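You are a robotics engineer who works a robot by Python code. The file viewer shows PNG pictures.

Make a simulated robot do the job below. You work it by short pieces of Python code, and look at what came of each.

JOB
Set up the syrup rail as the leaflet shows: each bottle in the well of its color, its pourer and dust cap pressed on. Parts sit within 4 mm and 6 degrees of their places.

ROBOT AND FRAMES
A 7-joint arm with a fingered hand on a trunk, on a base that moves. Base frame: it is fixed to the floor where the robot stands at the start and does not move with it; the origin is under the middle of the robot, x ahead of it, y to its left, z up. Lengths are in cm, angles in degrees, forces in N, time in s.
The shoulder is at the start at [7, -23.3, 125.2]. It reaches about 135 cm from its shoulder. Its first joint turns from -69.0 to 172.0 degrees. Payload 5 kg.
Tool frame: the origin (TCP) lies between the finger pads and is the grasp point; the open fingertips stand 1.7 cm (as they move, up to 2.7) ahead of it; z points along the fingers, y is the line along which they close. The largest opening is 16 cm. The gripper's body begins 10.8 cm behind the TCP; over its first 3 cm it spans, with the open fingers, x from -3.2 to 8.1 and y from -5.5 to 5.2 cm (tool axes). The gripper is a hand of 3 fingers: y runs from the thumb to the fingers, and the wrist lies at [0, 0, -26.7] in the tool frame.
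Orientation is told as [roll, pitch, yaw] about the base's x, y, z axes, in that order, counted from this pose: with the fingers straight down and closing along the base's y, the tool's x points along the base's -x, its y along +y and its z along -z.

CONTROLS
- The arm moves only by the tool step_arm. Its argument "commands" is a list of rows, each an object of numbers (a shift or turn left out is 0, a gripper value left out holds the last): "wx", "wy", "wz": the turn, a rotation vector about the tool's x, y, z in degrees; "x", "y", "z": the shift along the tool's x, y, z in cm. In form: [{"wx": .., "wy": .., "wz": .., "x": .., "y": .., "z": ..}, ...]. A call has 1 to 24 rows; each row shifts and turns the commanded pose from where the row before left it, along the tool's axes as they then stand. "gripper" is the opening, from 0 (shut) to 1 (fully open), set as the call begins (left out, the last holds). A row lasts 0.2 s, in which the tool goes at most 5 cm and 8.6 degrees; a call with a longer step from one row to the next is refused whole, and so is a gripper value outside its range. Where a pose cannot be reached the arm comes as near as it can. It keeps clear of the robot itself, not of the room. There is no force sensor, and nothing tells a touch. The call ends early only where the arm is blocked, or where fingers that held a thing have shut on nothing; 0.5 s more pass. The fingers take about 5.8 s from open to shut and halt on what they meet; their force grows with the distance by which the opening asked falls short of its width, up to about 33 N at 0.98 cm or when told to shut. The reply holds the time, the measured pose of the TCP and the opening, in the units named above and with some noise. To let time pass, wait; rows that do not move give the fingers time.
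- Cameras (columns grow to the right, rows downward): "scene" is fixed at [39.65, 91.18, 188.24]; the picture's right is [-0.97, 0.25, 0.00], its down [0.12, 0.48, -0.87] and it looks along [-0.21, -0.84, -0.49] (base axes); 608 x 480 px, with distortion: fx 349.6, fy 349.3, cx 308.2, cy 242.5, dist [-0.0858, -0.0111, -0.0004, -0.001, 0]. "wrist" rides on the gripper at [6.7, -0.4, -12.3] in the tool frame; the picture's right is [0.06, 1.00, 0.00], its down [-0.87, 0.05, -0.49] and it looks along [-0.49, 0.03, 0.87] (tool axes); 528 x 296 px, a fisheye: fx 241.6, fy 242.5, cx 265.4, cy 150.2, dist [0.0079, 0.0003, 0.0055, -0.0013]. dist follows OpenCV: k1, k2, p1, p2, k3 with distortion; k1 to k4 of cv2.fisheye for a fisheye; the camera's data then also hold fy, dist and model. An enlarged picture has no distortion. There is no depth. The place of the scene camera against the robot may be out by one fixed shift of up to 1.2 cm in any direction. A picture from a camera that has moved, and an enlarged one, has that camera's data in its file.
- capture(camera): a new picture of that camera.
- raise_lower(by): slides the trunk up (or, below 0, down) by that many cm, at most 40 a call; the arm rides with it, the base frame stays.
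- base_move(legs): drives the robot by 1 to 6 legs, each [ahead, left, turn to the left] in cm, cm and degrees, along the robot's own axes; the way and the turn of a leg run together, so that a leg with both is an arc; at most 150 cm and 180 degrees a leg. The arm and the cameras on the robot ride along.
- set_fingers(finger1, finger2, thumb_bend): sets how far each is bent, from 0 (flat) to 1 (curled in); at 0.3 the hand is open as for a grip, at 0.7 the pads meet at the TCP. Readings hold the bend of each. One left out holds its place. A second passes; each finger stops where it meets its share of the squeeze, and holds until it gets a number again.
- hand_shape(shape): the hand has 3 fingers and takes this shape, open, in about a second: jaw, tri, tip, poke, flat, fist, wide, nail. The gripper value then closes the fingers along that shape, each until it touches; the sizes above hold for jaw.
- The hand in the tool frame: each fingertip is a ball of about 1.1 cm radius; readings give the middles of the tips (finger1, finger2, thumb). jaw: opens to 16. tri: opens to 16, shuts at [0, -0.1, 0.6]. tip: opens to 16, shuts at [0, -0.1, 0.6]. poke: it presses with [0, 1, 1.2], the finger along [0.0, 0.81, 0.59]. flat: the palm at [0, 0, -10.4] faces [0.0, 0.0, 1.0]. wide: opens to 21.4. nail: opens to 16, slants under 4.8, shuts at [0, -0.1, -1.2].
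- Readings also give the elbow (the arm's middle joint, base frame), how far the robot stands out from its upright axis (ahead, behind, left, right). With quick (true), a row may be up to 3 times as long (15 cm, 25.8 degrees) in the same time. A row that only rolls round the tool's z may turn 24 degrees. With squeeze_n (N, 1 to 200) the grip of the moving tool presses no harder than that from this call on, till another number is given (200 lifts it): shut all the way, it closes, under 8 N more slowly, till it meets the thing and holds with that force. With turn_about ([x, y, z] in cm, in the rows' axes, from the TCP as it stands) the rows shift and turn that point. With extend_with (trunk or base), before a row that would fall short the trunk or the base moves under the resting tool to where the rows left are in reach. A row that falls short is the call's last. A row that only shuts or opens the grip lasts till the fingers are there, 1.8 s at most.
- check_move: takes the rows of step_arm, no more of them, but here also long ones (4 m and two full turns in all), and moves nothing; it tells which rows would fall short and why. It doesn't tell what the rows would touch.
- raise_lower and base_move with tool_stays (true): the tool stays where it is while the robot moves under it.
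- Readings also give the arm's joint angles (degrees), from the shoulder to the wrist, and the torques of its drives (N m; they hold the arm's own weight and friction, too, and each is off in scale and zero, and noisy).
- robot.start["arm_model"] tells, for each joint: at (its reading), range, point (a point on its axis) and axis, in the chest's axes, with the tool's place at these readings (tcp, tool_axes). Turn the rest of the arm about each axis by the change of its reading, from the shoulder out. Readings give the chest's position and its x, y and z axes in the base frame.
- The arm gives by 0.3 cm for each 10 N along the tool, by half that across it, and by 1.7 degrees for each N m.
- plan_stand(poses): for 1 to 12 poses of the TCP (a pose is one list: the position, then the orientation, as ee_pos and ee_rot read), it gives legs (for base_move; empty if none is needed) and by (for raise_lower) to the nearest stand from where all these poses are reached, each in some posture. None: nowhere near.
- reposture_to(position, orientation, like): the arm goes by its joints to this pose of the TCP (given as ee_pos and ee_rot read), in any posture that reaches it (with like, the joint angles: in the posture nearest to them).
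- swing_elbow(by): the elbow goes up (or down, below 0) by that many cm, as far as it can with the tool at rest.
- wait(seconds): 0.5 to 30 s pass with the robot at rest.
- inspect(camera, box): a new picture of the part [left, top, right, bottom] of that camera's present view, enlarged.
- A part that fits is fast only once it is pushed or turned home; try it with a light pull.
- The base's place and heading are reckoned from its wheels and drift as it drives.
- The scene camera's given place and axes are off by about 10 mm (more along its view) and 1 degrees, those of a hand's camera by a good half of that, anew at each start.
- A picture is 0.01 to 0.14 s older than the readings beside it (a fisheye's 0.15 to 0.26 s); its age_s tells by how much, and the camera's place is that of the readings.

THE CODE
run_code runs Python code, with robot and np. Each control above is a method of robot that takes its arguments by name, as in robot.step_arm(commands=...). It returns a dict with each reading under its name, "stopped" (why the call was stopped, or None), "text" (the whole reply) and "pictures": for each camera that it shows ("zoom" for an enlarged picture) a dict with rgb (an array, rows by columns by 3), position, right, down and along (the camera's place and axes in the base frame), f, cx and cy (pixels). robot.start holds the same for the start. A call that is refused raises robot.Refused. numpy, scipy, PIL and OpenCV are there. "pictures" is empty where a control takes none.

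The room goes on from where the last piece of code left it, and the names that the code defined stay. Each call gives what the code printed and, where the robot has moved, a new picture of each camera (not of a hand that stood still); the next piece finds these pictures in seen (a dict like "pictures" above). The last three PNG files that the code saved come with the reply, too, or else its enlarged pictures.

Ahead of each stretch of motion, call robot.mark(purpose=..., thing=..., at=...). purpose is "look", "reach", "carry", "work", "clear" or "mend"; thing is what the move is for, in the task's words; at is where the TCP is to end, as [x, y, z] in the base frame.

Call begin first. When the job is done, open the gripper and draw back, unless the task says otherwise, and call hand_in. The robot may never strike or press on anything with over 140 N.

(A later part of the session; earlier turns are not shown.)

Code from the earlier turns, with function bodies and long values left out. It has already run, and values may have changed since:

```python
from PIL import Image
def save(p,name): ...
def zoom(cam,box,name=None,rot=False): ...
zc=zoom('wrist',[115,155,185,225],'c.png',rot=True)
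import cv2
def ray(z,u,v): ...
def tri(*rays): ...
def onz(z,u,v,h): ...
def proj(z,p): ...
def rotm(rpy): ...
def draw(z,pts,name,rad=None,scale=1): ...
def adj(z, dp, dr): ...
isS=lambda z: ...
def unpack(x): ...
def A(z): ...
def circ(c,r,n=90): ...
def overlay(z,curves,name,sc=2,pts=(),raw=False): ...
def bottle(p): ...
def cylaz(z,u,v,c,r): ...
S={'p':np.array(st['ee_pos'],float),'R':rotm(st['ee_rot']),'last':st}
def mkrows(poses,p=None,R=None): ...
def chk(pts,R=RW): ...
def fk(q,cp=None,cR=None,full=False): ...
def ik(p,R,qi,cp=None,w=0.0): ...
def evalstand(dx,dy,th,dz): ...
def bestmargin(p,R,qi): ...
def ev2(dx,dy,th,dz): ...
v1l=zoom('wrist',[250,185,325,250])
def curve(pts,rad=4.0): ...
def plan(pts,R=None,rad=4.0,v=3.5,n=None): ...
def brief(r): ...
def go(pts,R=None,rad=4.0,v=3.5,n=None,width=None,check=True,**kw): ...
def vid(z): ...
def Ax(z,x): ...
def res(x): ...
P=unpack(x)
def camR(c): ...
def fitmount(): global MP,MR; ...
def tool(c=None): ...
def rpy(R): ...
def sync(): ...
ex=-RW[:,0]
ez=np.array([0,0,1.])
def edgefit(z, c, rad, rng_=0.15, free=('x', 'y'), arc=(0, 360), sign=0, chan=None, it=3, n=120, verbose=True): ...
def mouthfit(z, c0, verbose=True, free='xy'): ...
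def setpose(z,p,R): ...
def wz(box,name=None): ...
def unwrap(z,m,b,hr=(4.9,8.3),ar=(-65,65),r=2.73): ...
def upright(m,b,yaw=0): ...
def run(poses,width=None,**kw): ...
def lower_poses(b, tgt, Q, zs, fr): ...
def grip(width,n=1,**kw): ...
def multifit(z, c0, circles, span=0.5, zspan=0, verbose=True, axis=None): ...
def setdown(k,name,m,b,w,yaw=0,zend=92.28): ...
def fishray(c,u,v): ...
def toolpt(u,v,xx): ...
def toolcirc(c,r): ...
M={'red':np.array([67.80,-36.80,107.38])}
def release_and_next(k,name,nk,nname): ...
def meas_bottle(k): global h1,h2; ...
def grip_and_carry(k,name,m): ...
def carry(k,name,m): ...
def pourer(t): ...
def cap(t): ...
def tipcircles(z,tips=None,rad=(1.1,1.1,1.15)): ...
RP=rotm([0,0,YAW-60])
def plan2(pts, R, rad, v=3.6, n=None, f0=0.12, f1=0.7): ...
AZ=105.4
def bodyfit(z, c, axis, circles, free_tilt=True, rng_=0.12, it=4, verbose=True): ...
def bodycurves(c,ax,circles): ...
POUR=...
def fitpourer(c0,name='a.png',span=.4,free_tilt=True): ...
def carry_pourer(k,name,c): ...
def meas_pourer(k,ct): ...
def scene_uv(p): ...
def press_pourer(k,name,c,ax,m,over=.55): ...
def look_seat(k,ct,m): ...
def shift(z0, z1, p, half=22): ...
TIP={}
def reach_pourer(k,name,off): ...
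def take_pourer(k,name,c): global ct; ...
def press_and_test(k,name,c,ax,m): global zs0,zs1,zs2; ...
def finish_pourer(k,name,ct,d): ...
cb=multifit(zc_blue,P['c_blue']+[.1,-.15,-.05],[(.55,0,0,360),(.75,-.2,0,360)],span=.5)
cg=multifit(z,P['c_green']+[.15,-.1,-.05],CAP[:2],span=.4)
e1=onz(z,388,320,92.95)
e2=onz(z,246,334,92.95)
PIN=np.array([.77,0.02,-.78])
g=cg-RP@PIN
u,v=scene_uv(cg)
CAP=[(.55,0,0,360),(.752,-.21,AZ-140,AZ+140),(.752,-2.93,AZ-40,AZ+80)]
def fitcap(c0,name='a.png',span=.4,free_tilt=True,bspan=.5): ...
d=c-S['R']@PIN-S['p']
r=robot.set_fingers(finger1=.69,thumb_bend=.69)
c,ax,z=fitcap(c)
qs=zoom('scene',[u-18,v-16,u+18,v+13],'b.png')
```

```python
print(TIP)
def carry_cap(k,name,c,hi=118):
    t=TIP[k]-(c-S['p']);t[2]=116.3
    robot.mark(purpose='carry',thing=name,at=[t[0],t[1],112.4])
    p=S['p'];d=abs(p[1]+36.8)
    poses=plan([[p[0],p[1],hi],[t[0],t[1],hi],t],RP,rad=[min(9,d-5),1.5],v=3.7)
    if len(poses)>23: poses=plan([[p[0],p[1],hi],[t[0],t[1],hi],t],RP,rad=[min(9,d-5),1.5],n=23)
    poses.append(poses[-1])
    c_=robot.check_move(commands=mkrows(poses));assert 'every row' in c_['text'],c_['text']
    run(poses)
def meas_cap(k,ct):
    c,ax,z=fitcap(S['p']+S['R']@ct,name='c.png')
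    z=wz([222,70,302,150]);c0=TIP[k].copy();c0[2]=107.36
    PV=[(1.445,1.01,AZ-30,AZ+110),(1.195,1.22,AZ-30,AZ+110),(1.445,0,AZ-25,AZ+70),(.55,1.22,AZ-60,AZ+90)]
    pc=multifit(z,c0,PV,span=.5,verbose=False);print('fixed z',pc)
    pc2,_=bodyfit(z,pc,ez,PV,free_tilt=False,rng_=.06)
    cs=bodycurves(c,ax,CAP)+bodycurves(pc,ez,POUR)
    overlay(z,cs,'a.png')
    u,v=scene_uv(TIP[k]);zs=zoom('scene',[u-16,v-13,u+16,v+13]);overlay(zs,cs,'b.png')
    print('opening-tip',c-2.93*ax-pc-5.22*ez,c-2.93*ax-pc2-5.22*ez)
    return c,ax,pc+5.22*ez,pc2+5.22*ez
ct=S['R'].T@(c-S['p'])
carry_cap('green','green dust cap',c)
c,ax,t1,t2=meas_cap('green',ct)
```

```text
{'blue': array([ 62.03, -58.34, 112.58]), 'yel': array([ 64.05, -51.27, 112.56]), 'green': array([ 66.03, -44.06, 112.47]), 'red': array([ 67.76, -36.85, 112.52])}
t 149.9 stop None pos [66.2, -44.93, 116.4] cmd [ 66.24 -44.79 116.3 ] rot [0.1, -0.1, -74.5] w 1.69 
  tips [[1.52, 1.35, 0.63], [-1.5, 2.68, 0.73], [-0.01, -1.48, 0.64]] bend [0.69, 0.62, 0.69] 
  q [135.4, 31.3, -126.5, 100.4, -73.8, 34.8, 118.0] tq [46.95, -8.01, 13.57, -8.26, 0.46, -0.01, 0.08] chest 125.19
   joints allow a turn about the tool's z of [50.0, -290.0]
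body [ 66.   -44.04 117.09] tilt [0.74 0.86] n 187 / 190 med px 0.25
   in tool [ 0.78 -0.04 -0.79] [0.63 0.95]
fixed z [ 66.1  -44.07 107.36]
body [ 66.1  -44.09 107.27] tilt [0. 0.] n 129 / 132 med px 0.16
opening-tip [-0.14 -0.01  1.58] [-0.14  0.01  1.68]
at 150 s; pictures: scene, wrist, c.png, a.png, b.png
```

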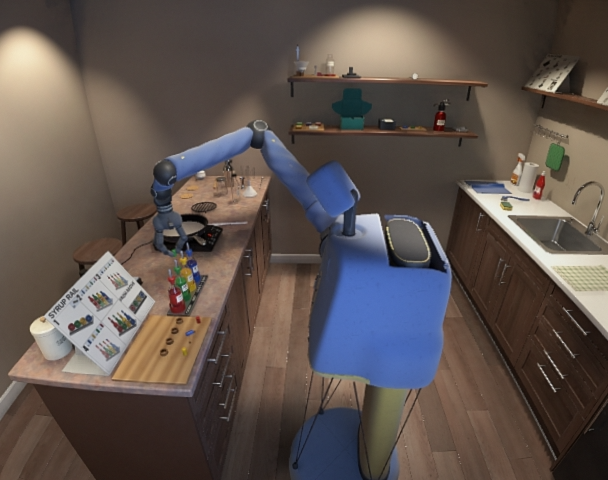

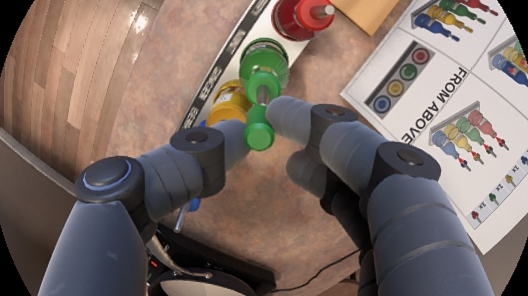

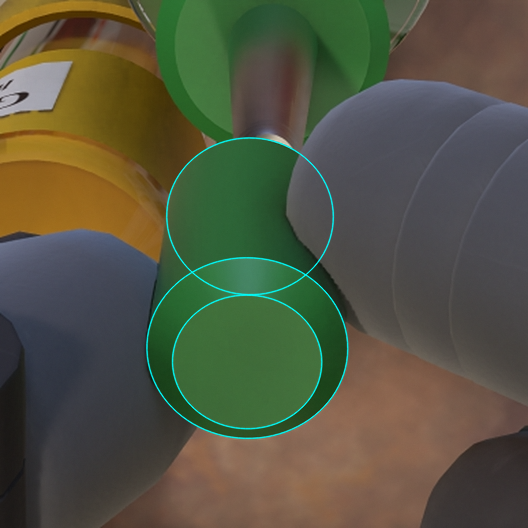

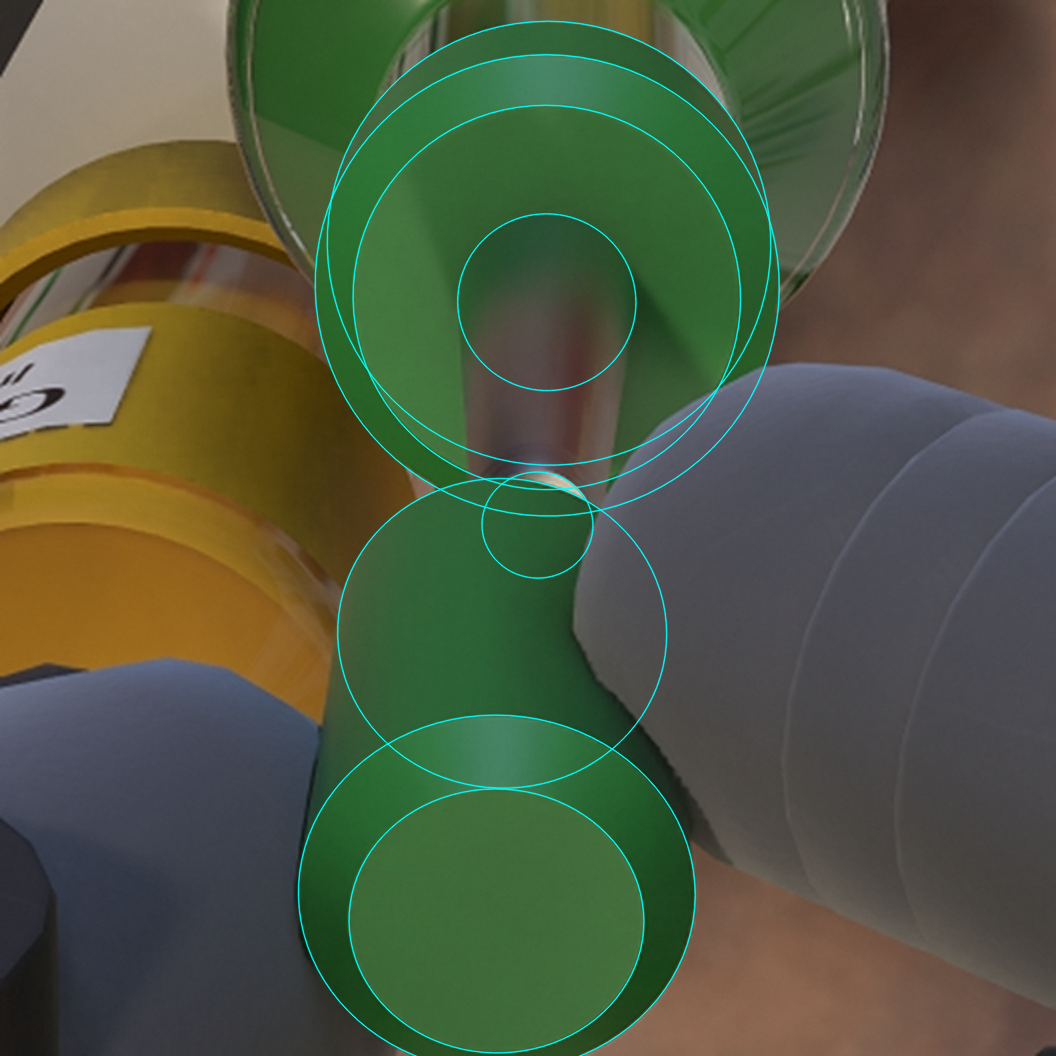

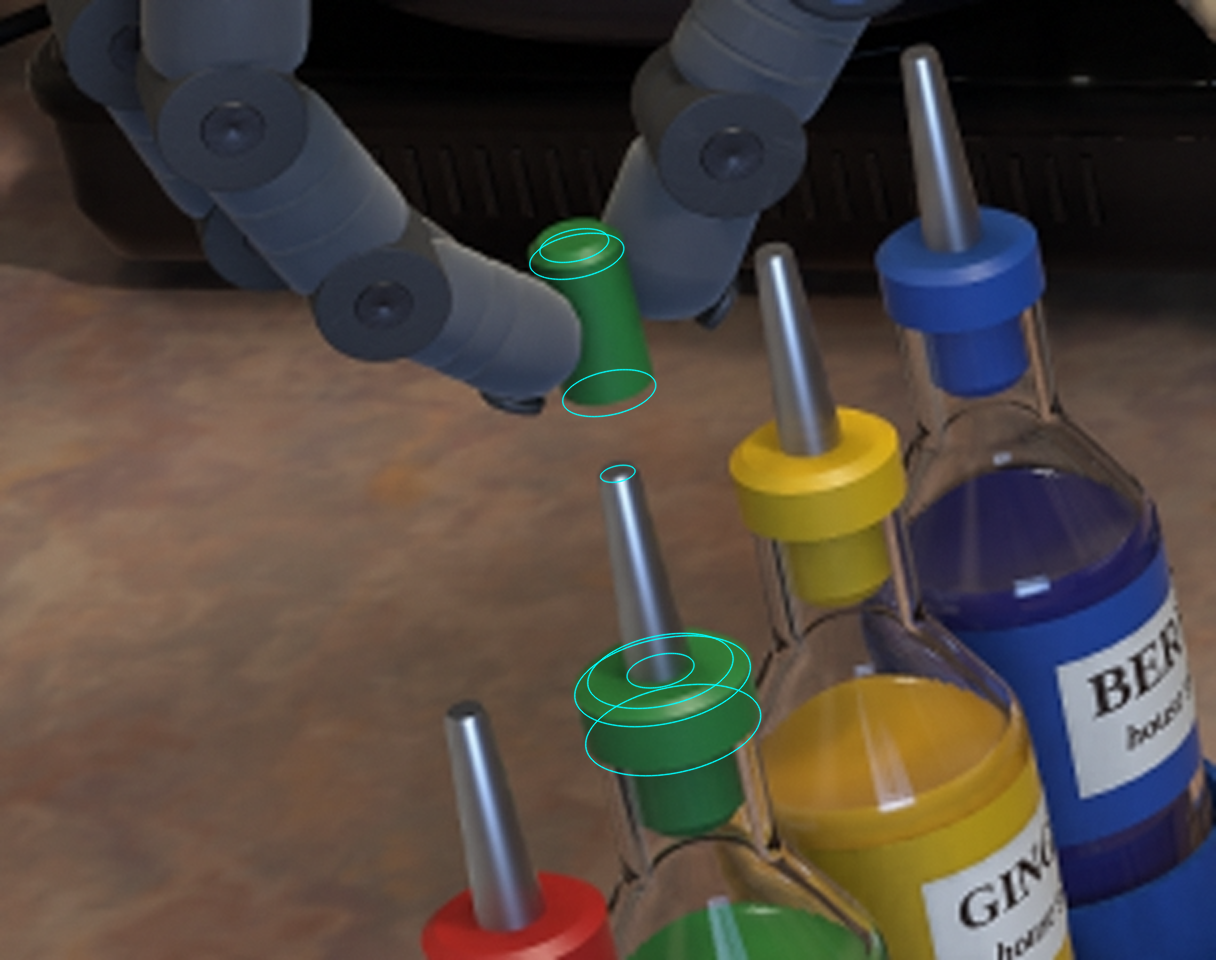

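```python
im=zc['rgb'][::-1,::-1][65:300,145:410];Image.fromarray(cv2.resize(im,None,fx=4.5,fy=4.5,interpolation=cv2.INTER_CUBIC)).save('a.png')
Image.fromarray(cv2.resize(v1l['rgb'][::-1,::-1],None,fx=2,fy=2,interpolation=cv2.INTER_CUBIC)).save('b.png')
```

```text
at 150 s; pictures: a.png, b.png
```

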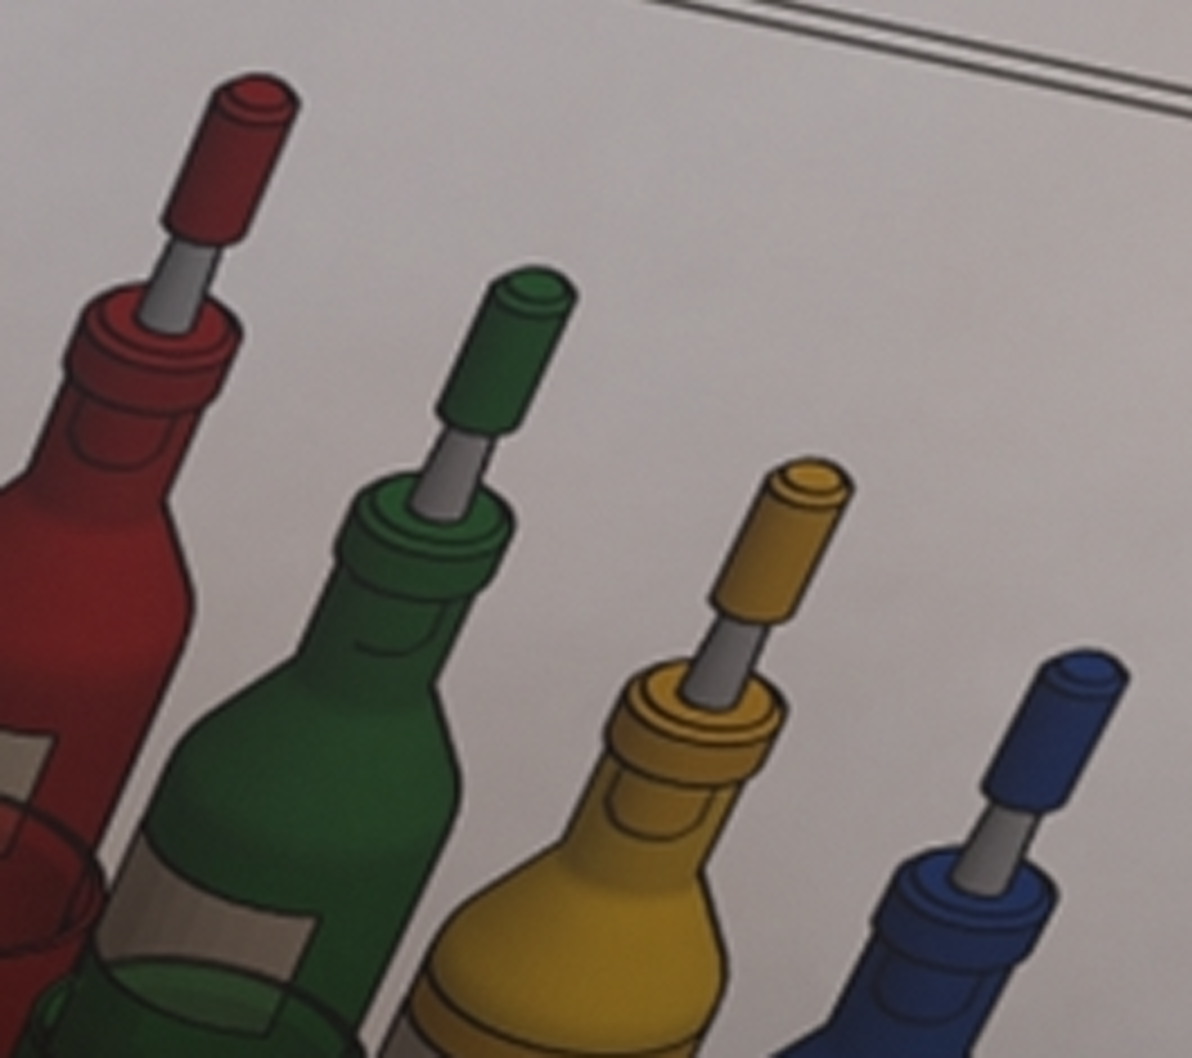

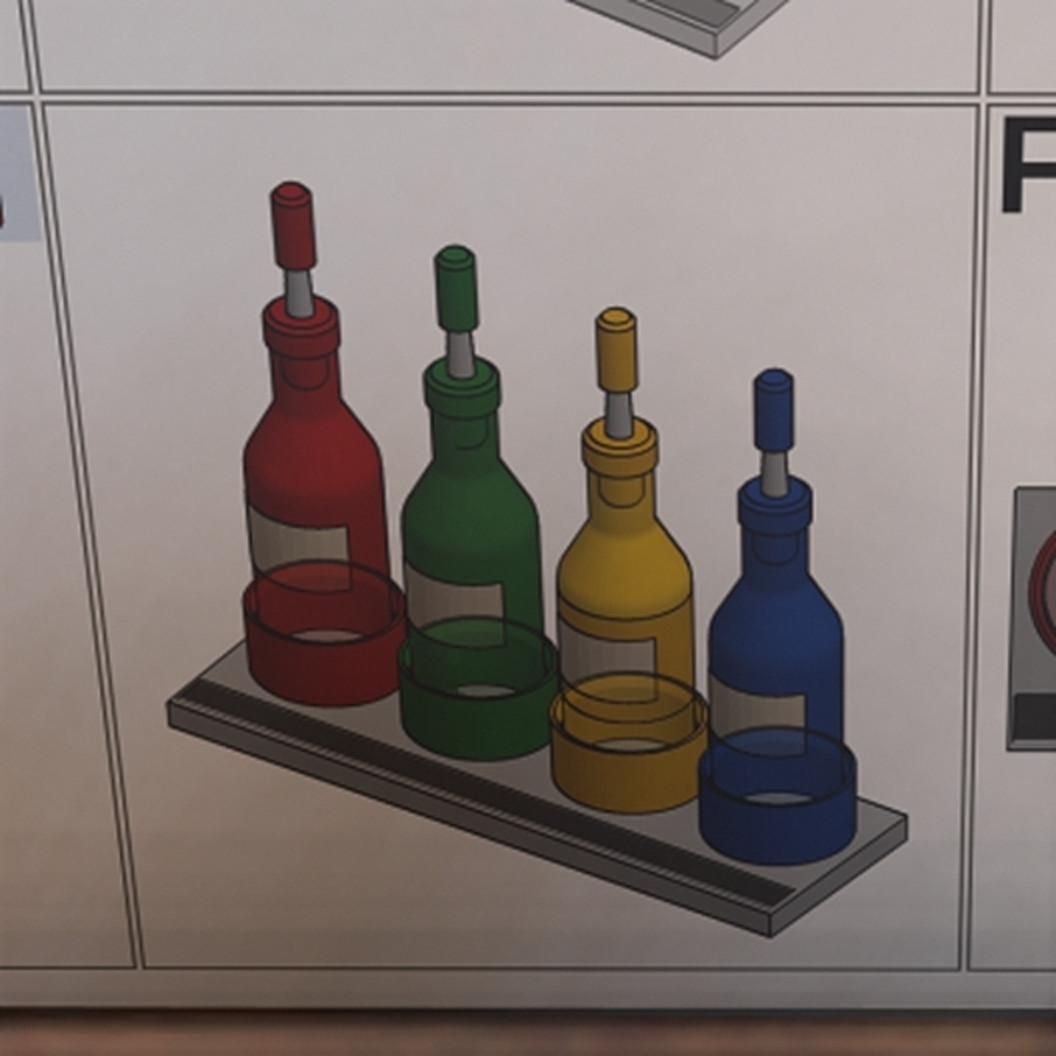

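```python
def press_cap(k,name,c,ax,t,over=.45):
    b=c-2.93*ax;z0=t[2]
    poses=lower_poses(b,t,upright(c,b),[b[2]-.2,b[2]-.6,z0+.55,z0+.15,z0-.25,z0-.7,z0-1.15,z0-1.55,z0-1.7-over*.55,z0-1.7-over,z0-1.7-over],[.35,.75,1])
    robot.mark(purpose='work',thing=name,at=poses[-1][0].tolist())
    run(poses)
def look_cap(k,ct,dz=0):
    c,ax,z=fitcap(S['p']+S['R']@ct,name='c.png',bspan=.3)
    z=wz([222,70,302,150]);c0=TIP[k].copy();c0[2]=107.3+dz
    PV=[(1.445,1.01,AZ-20,AZ+100),(1.195,1.22,AZ-20,AZ+100),(1.445,0,AZ-20,AZ+70),(.55,1.22,AZ-40,AZ+90)]
    pc=multifit(z,c0,PV,span=.5,verbose=False);pc,_=bodyfit(z,pc,ez,PV,free_tilt=False,rng_=.06)
    overlay(z,bodycurves(c,ax,CAP)+bodycurves(pc,ez,POUR),'a.png',sc=1)
    print('opening-tip',c-2.93*ax-pc-5.22*ez)
    u,v=scene_uv(M[k]-1*ez);return zoom('scene',[u-22,v-18,u+22,v+18],'b.png')
u,v=scene_uv(M['green']-1*ez);zs0=zoom('scene',[u-22,v-18,u+22,v+18])
press_cap('green','green dust cap',c,ax,(t1+t2)/2)
zs1=look_cap('green',ct,-.3)
```

```text
t 152.6 stop None pos [66.35, -44.83, 112.9] cmd [ 66.35 -44.81 112.51] rot [1.0, 0.6, -74.4] w 1.8 
  tips [[1.49, 1.48, 0.5], [-1.5, 2.68, 0.73], [0.03, -1.37, 0.42]] bend [0.68, 0.62, 0.68] 
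  q [133.0, 32.7, -126.6, 102.2, -70.9, 31.9, 120.0] tq [45.69, -8.64, 13.69, -6.95, 0.79, -0.15, 0.15] chest 125.21
   joints allow a turn about the tool's z of [50.0, -300.0]
body [ 66.16 -44.07 113.5 ] tilt [0.43 0.43] n 189 / 190 med px 0.26
   in tool [ 0.78  0.03 -0.98] [0.93 1.48]
body [ 66.12 -44.12 107.09] tilt [0. 0.] n 110 / 116 med px 0.18
opening-tip [ 0.03  0.03 -1.73]
at 153 s; pictures: scene, wrist, c.png, a.png, b.png
```

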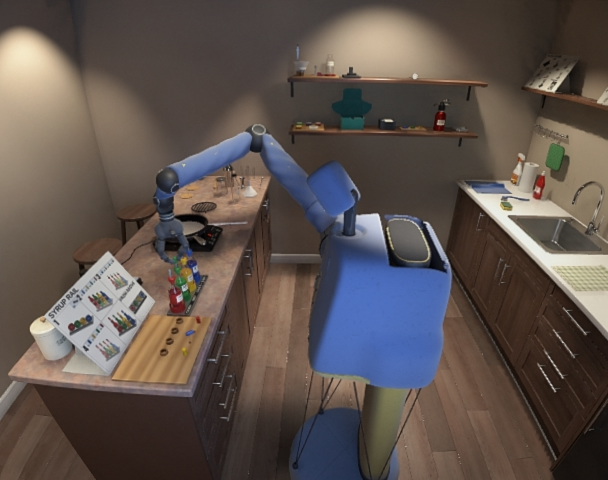

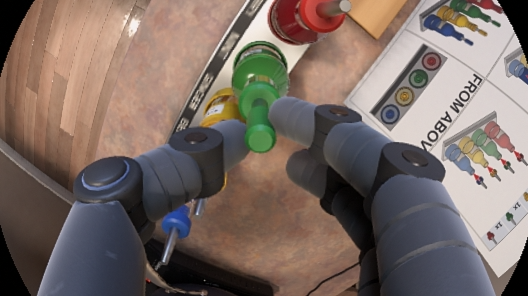

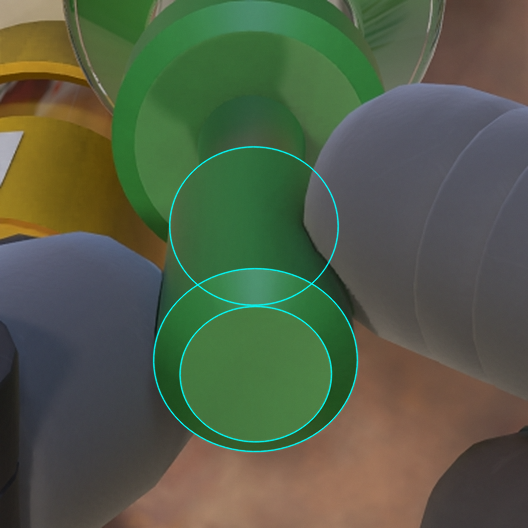

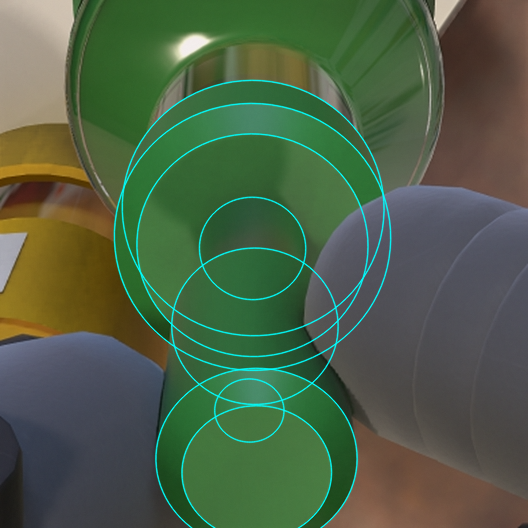

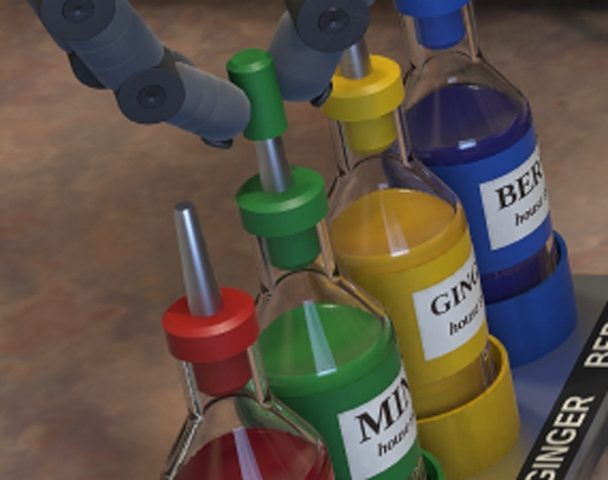

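```python
run([(S['p']-.15*ez,S['R']),(S['p']-.28*ez,S['R'])])
box=[u-22,v-18,u+22,v+18];zs1b=zoom('scene',box)
print('cap moved on pressing',shift(zs1,zs1b,TIP['green']+1.2*ez,12))
robot.mark(purpose='work',thing='green dust cap (light pull)',at=(S['p']+1.2*ez).tolist())
go([S['p']+1.2*ez],n=4,check=False)
zs2=look_cap('green',ct,.2)
print('label rise',shift(zs1b,zs2,M['green']-8*ez+2.7*np.array([-.8,.6,0]),16),'collar rise',shift(zs1b,zs2,M['green']+.5*ez-1.4*ex,14),'cap rise',shift(zs1b,zs2,TIP['green']+1.2*ez,12))
```

```text
t 153.5 stop None pos [66.32, -44.69, 112.43] cmd [ 66.35 -44.81 112.23] rot [0.9, 0.8, -74.6] w 1.85 
  tips [[1.43, 1.45, 0.78], [-1.5, 2.68, 0.73], [0.02, -1.59, 0.68]] bend [0.68, 0.62, 0.69] 
  q [132.7, 32.8, -126.5, 102.3, -70.8, 31.7, 120.1] tq [47.53, -9.6, 13.98, -7.51, 0.56, 0.1, 0.12] chest 125.21
   joints allow a turn about the tool's z of [50.0, -300.0]
cap moved on pressing (np.float64(0.01), 0.99)
t 154.6 stop None pos [66.3, -44.72, 113.61] cmd [ 66.35 -44.81 113.43] rot [1.0, 0.8, -74.6] w 1.72 
  tips [[1.43, 1.45, 0.78], [-1.5, 2.68, 0.73], [0.0, -1.35, 0.59]] bend [0.68, 0.62, 0.7] 
  q [133.4, 32.6, -126.2, 102.0, -71.5, 32.4, 119.7] tq [47.66, -8.65, 14.89, -8.38, 0.55, 0.11, 0.1] chest 125.21
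   joints allow a turn about the tool's z of [50.0, -290.0]
body [ 66.31 -44.09 114.88] tilt [1.58 1.7 ] n 190 / 190 med px 0.27
   in tool [ 0.72  0.17 -1.44] [1.85 2.92]
body [ 66.11 -44.2  107.43] tilt [0. 0.] n 111 / 116 med px 0.18
opening-tip [ 0.12  0.02 -0.7 ]
label rise (np.float64(-0.0), 1.0) collar rise (np.float64(-0.0), 1.0) cap rise (np.float64(1.11), 0.83)
at 155 s; pictures: scene, wrist, c.png, a.png, b.png
```

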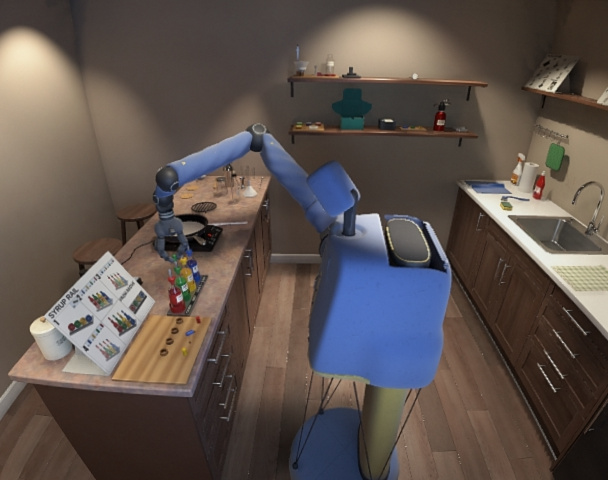

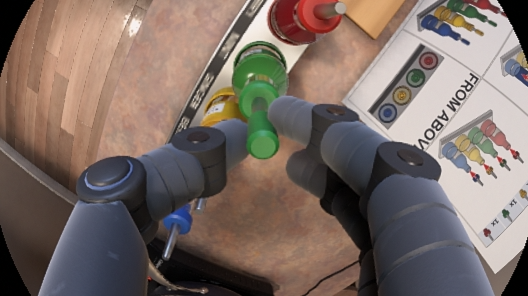

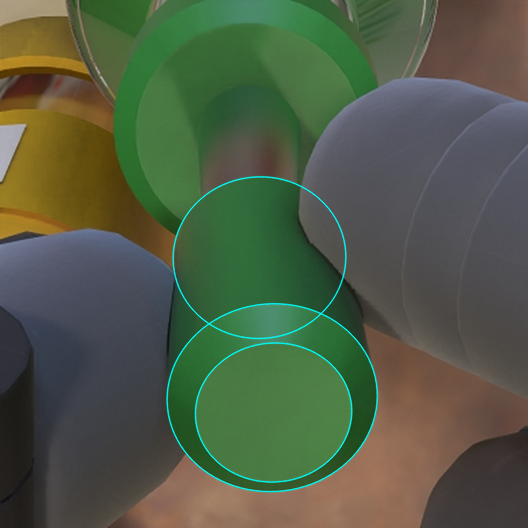

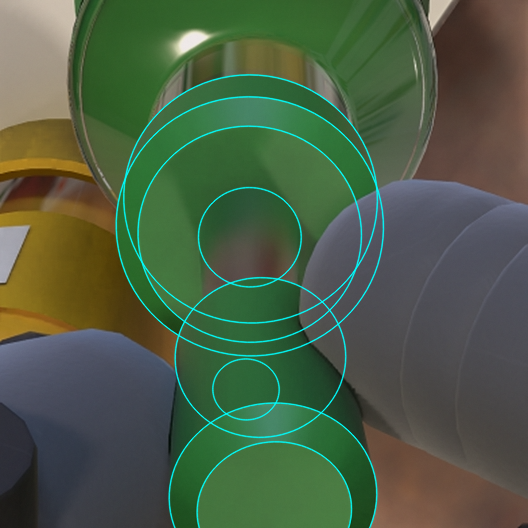

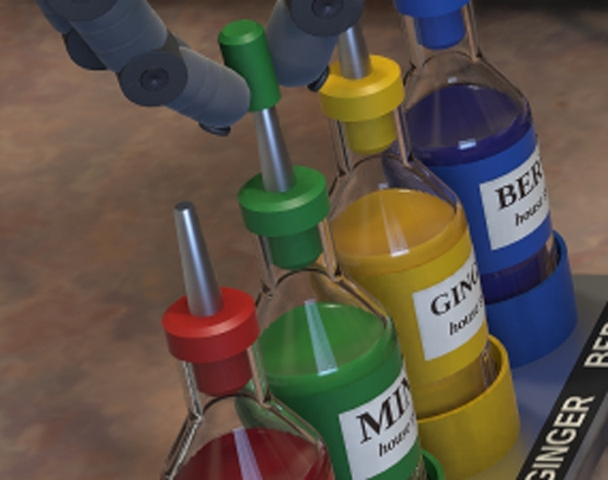

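```python
robot.mark(purpose='mend',thing='green dust cap',at=(S['p']+1.2*ez).tolist())
r=robot.set_fingers(finger1=.72,thumb_bend=.705);S['last']=r;brief(r)
ct=np.array([.72,.1,-1.44])
c,ax,z=fitcap(S['p']+S['R']@ct);ct=S['R'].T@(c-S['p'])
assert abs(ct[0]-.75)<.35 and ax[2]>np.cos(np.radians(9))
run([(S['p']+d*ez,S['R']) for d in (.3,.9,1.2,1.2)])
c,ax,t1,t2=meas_cap('green',ct)
```

```text
t 155.5 stop None pos [66.31, -44.71, 113.59] cmd [ 66.35 -44.81 113.43] rot [1.0, 0.8, -74.6] w 1.65 
  tips [[1.44, 1.72, 0.69], [-1.5, 2.68, 0.73], [0.03, -0.97, 0.38]] bend [0.67, 0.62, 0.7] 
  q [133.4, 32.6, -126.2, 102.0, -71.5, 32.4, 119.7] tq [48.03, -8.63, 14.93, -8.29, 0.5, 0.12, 0.12] chest 125.22
body [ 66.52 -44.02 115.02] tilt [2.25 2.  ] n 189 / 190 med px 0.01
   in tool [ 0.74  0.4  -1.57] [1.96 3.64]
t 156.4 stop None pos [66.25, -44.7, 114.82] cmd [ 66.35 -44.81 114.63] rot [1.0, 0.8, -74.6] w 1.65 
  tips [[1.44, 1.72, 0.69], [-1.5, 2.68, 0.73], [0.03, -0.97, 0.38]] bend [0.66, 0.62, 0.7] 
  q [134.0, 32.5, -126.0, 101.4, -72.3, 33.2, 119.1] tq [47.92, -9.01, 15.13, -8.4, 0.39, 0.12, 0.11] chest 125.21
   joints allow a turn about the tool's z of [50.0, -290.0]
body [ 66.75 -43.89 116.22] tilt [2.88 4.28] n 189 / 190 med px 0.03
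   in tool [ 0.8   0.65 -1.57] [3.99 4.86]
fixed z [ 66.12 -44.23 107.36]
body [ 66.12 -44.2  107.48] tilt [0. 0.] n 127 / 132 med px 0.17
opening-tip [0.48 0.12 0.72] [0.48 0.1  0.6 ]
at 156 s; pictures: scene, wrist, c.png, a.png, b.png
```

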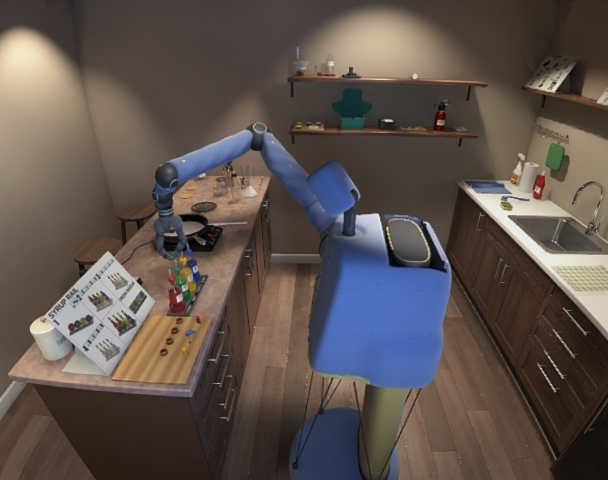

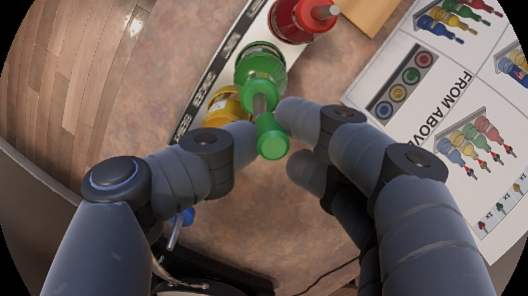

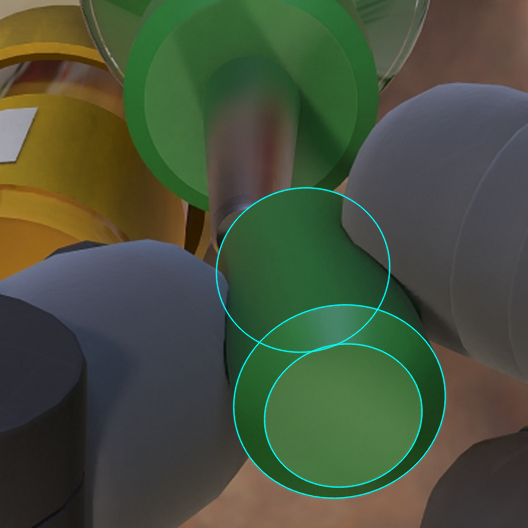

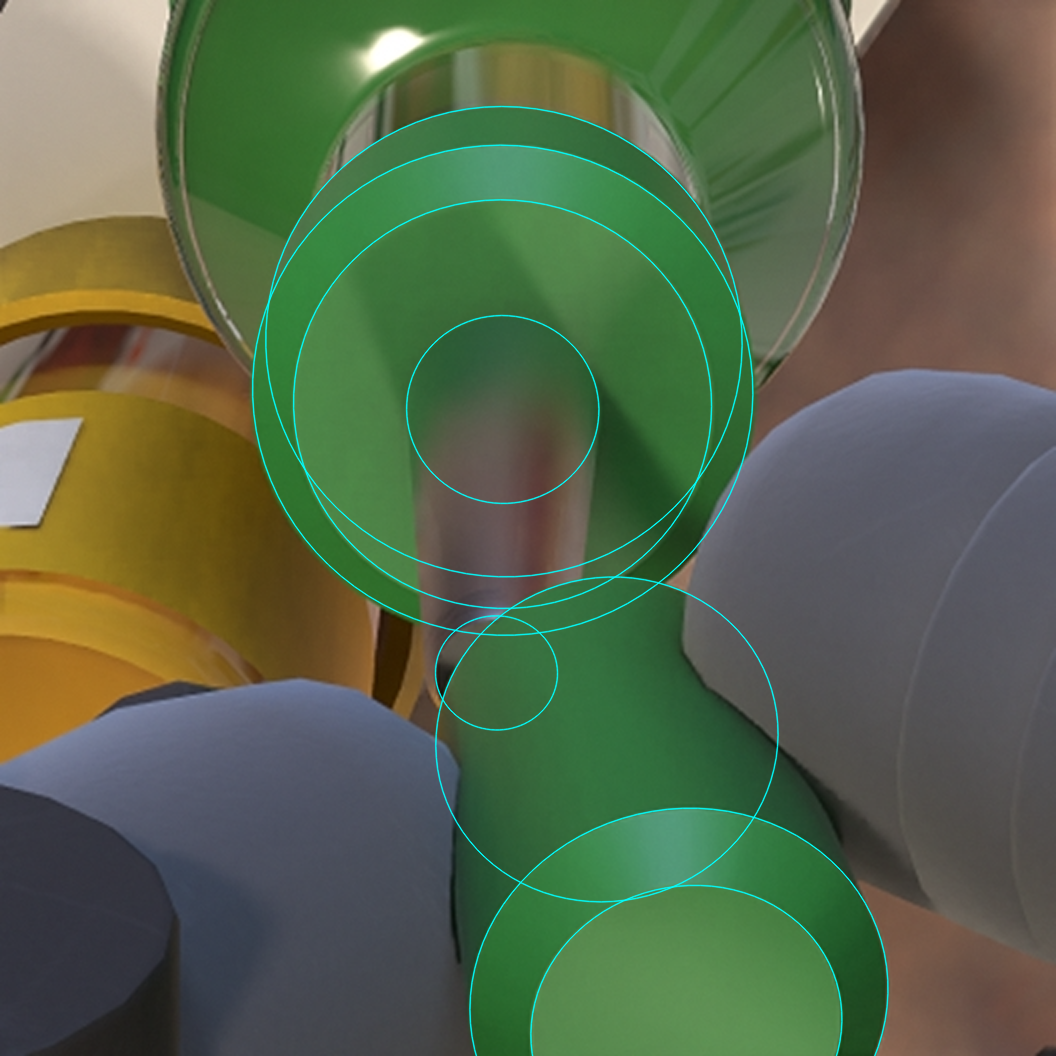

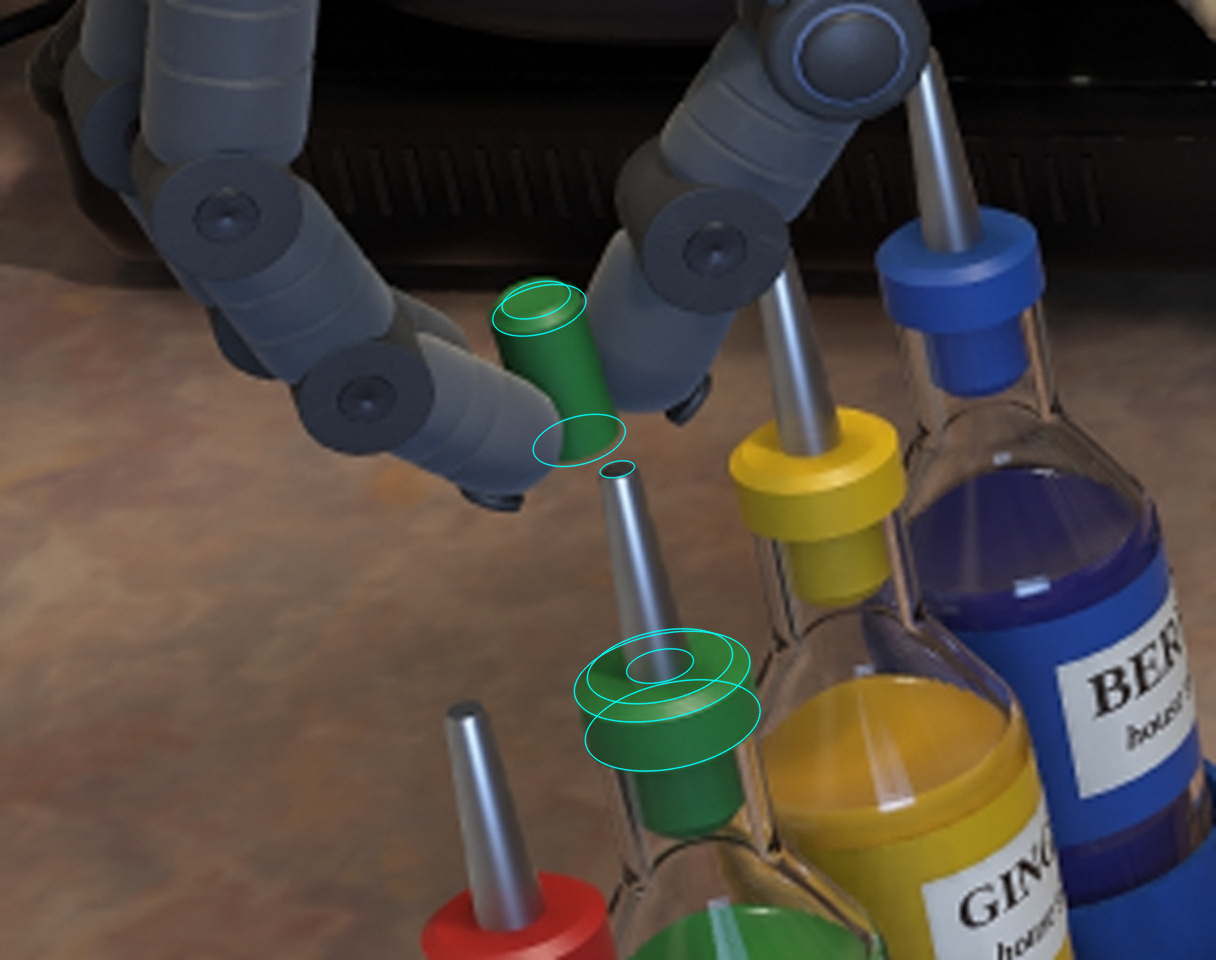

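```python
def press_cap(k,name,c,ax,t,over=.6):
    b=c-2.93*ax;z0=t[2];g=b[2]-z0
    zs=[b[2]-.08*g,b[2]-.25*g,z0+.5*g,z0+.12,z0-.25,z0-.7,z0-1.15,z0-1.55,z0-1.73-over*.3,z0-1.73-over*.7,z0-1.73-over]
    poses=lower_poses(b,t,upright(c,b),zs,[.35,.75,1])
    robot.mark(purpose='work',thing=name,at=poses[-1][0].tolist())
    run(poses)
ct=S['R'].T@(c-S['p'])
press_cap('green','green dust cap',c,ax,(t1+t2)/2)
zs1c=look_cap('green',ct,-.3)
print('cap against first press',shift(zs1b,zs1c,TIP['green']+1.2*ez,12))
```

```text
t 159.0 stop None pos [65.62, -44.98, 112.02] cmd [ 65.81 -45.02 111.57] rot [5.0, 4.1, -74.5] w 1.63 
  tips [[1.44, 1.72, 0.69], [-1.5, 2.68, 0.73], [0.06, -0.9, 0.34]] bend [0.66, 0.62, 0.7] 
  q [132.1, 37.3, -125.1, 104.6, -67.7, 30.3, 120.9] tq [41.23, -10.08, 12.06, -5.96, 0.74, -0.33, 0.1] chest 125.14
   joints allow a turn about the tool's z of [50.0, -300.0]
body [ 66.12 -44.19 113.34] tilt [-0.2   0.52] n 187 / 190 med px 0.01
   in tool [ 0.84  0.67 -1.67] [4.54 4.8 ]
body [ 66.08 -44.17 106.94] tilt [0. 0.] n 113 / 116 med px 0.19
opening-tip [ 0.05 -0.05 -1.75]
cap against first press (np.float64(0.02), 0.99)
at 159 s; pictures: scene, wrist, c.png, a.png, b.png
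```

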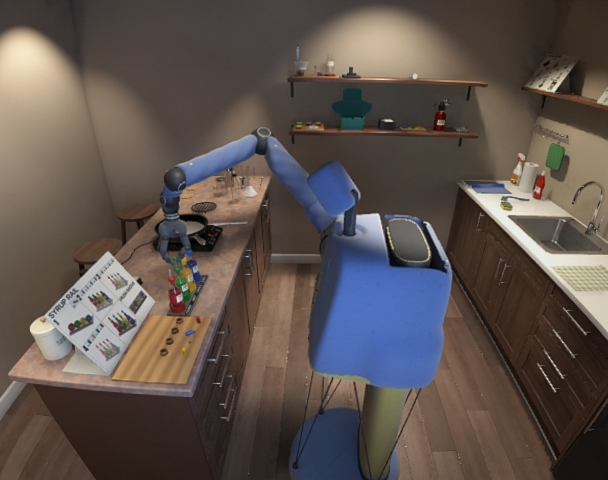

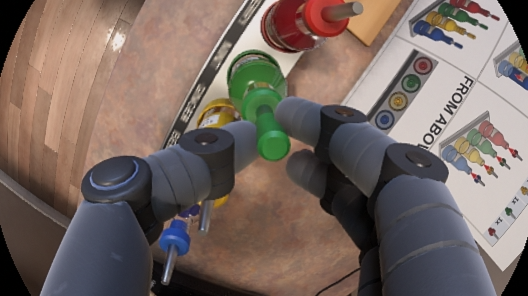

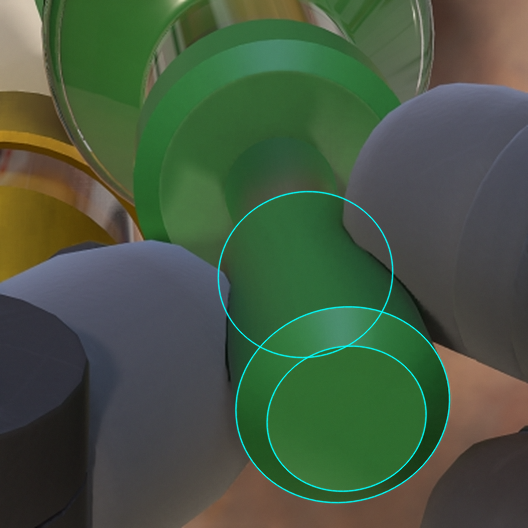

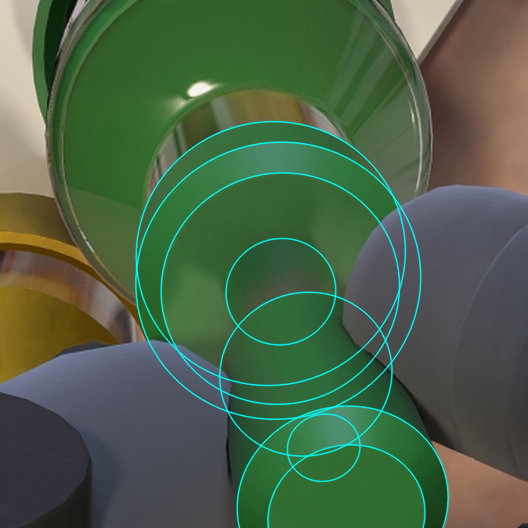

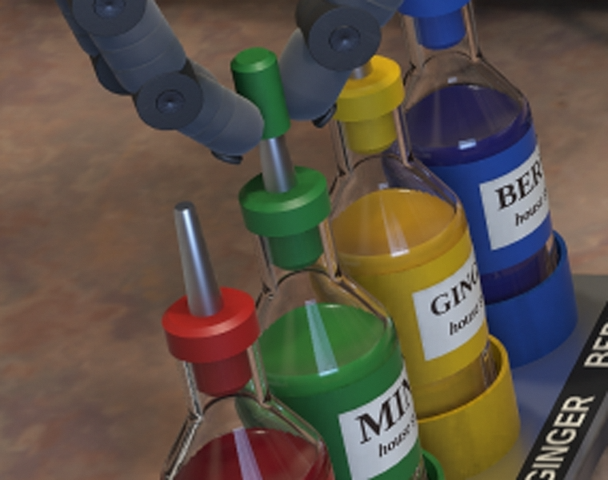

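```python
def pull_cap(k,name,zref,d=.95):
    robot.mark(purpose='work',thing=name+' (light pull)',at=(S['p']+d*ez).tolist())
    go([S['p']+d*ez],n=4,check=False)
    zs2=look_cap(k,ct,.2)
    print('label rise',shift(zref,zs2,M[k]-8*ez+2.7*np.array([-.8,.6,0]),16),'collar rise',shift(zref,zs2,M[k]+.5*ez-1.4*ex,14),'cap rise',shift(zref,zs2,TIP[k]+1.2*ez,12))
pull_cap('green','green dust cap',zs1c)
```

```text
t 160.2 stop None pos [65.57, -44.97, 112.67] cmd [ 65.81 -45.02 112.52] rot [4.9, 4.0, -74.4] w 1.63 
  tips [[1.51, 1.77, 0.71], [-1.5, 2.68, 0.73], [-0.01, -0.97, 0.38]] bend [0.66, 0.62, 0.7] 
  q [132.5, 37.3, -124.8, 104.5, -68.3, 30.8, 120.7] tq [46.34, -11.12, 15.38, -7.5, 0.72, 0.21, 0.18] chest 125.2
   joints allow a turn about the tool's z of [50.0, -300.0]
body [ 66.14 -44.21 114.19] tilt [0.16 0.19] n 188 / 190 med px 0.02
   in tool [ 0.81  0.68 -1.57] [4.13 5.06]
body [ 66.1  -44.12 107.4 ] tilt [0. 0.] n 109 / 116 med px 0.18
opening-tip [ 0.03 -0.09 -1.36]
label rise (np.float64(-0.0), 1.0) collar rise (np.float64(0.01), 1.0) cap rise (np.float64(0.52), 1.0)
at 160 s; pictures: scene, wrist, c.png, a.png, b.png
```

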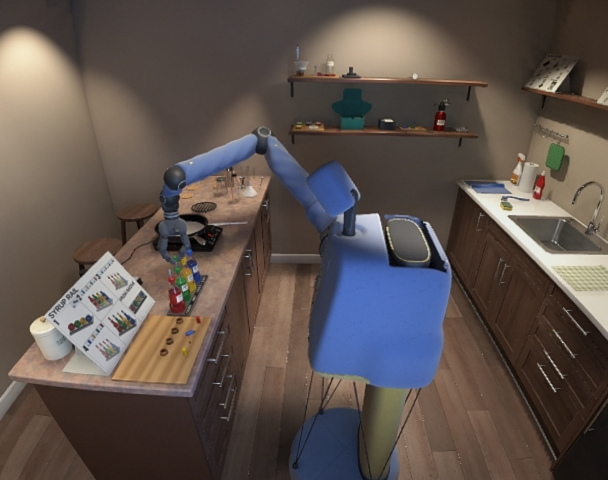

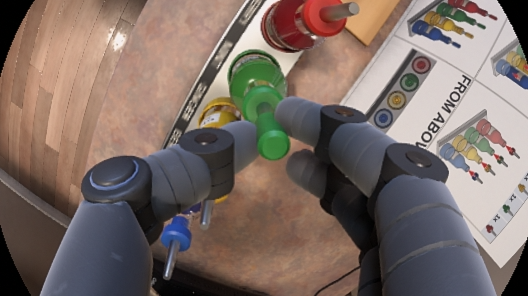

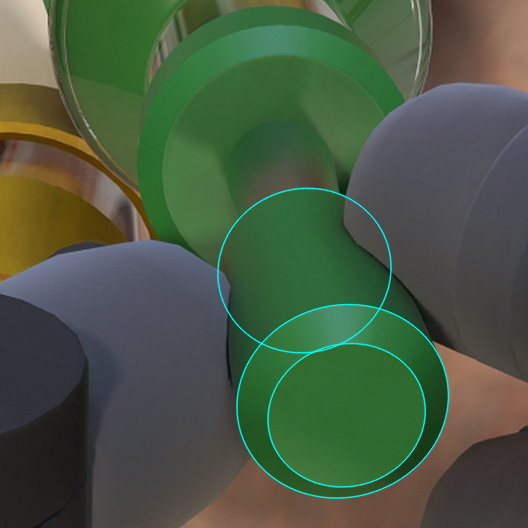

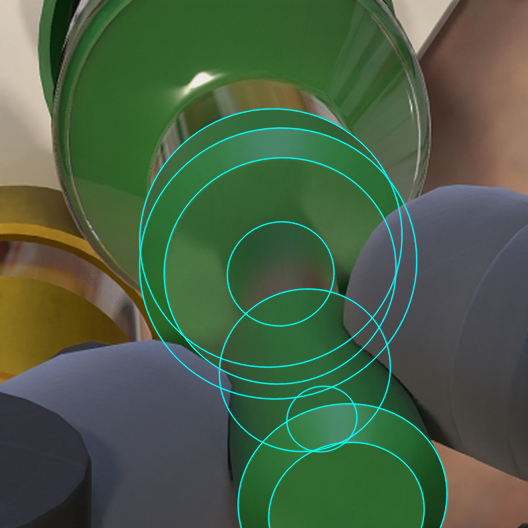

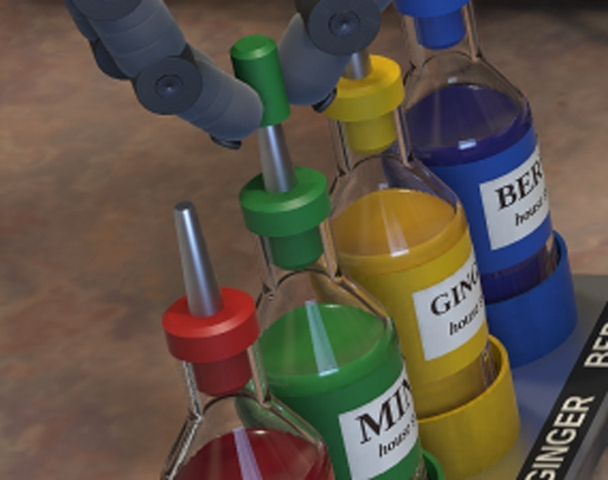

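```python
p=S['p'].copy();Rr=S['R']
robot.mark(purpose='work',thing='green dust cap (lift clear, press home again)',at=[p[0],p[1],111.1])
run([(np.r_[p[:2],z],Rr) for z in (112.8,113.5,114.0,114.15,114.15)])
zfree=wz([240,100,305,165]);c,ax,z=fitcap(S['p']+S['R']@ct);print(c-2.93*ax-(t1+t2)/2)
assert np.linalg.norm((c-2.93*ax-(t1+t2)/2)[:2])<.15
run([(np.r_[p[:2],z],Rr) for z in (113.95,113.55,113.0,112.4,111.95,111.6,111.3,111.1,111.1)])
zpress=wz([240,100,305,165]);zs1d=look_cap('green',ct,-.7)
print('cap against first press',shift(zs1b,zs1d,TIP['green']+1.2*ez,12))
```

```text
t 161.3 stop None pos [65.75, -44.87, 114.14] cmd [ 65.81 -45.02 114.15] rot [4.9, 4.0, -74.4] w 1.63 
  tips [[1.51, 1.77, 0.71], [-1.5, 2.68, 0.73], [-0.01, -0.97, 0.38]] bend [0.66, 0.62, 0.7] 
  q [133.8, 36.8, -125.1, 103.9, -68.7, 32.2, 120.4] tq [45.66, -11.41, 15.84, -7.95, 0.68, 0.2, 0.12] chest 125.16
   joints allow a turn about the tool's z of [50.0, -300.0]
body [ 66.14 -44.21 115.82] tilt [0.17 0.19] n 187 / 190 med px 0.02
   in tool [ 0.81  0.68 -1.57] [4.12 5.07]
[0.01 0.   0.25]
t 163.6 stop None pos [65.75, -44.88, 111.52] cmd [ 65.81 -45.02 111.1 ] rot [5.0, 4.1, -74.4] w 1.76 
  tips [[1.53, 0.96, 0.38], [-1.5, 2.68, 0.73], [0.0, -1.99, 0.73]] bend [0.71, 0.62, 0.68] 
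  q [131.7, 37.4, -124.9, 104.8, -67.7, 29.9, 121.1] tq [43.39, -10.21, 13.74, -5.51, 0.29, 0.08, 0.23] chest 125.15
   joints allow a turn about the tool's z of [50.0, -300.0]
body [ 66.59 -44.42 112.47] tilt [ 3.82 -7.78] n 158 / 190 med px 1.98
   in tool [ 0.46  1.03 -1.26] [-4.56  6.44]
body [ 65.52 -44.43 106.97] tilt [0. 0.] n 113 / 116 med px 0.35
opening-tip [ 0.88  0.4  -2.62]
cap against first press (np.float64(0.03), 0.47)
at 164 s; pictures: scene, wrist, c.png, a.png, b.png
```

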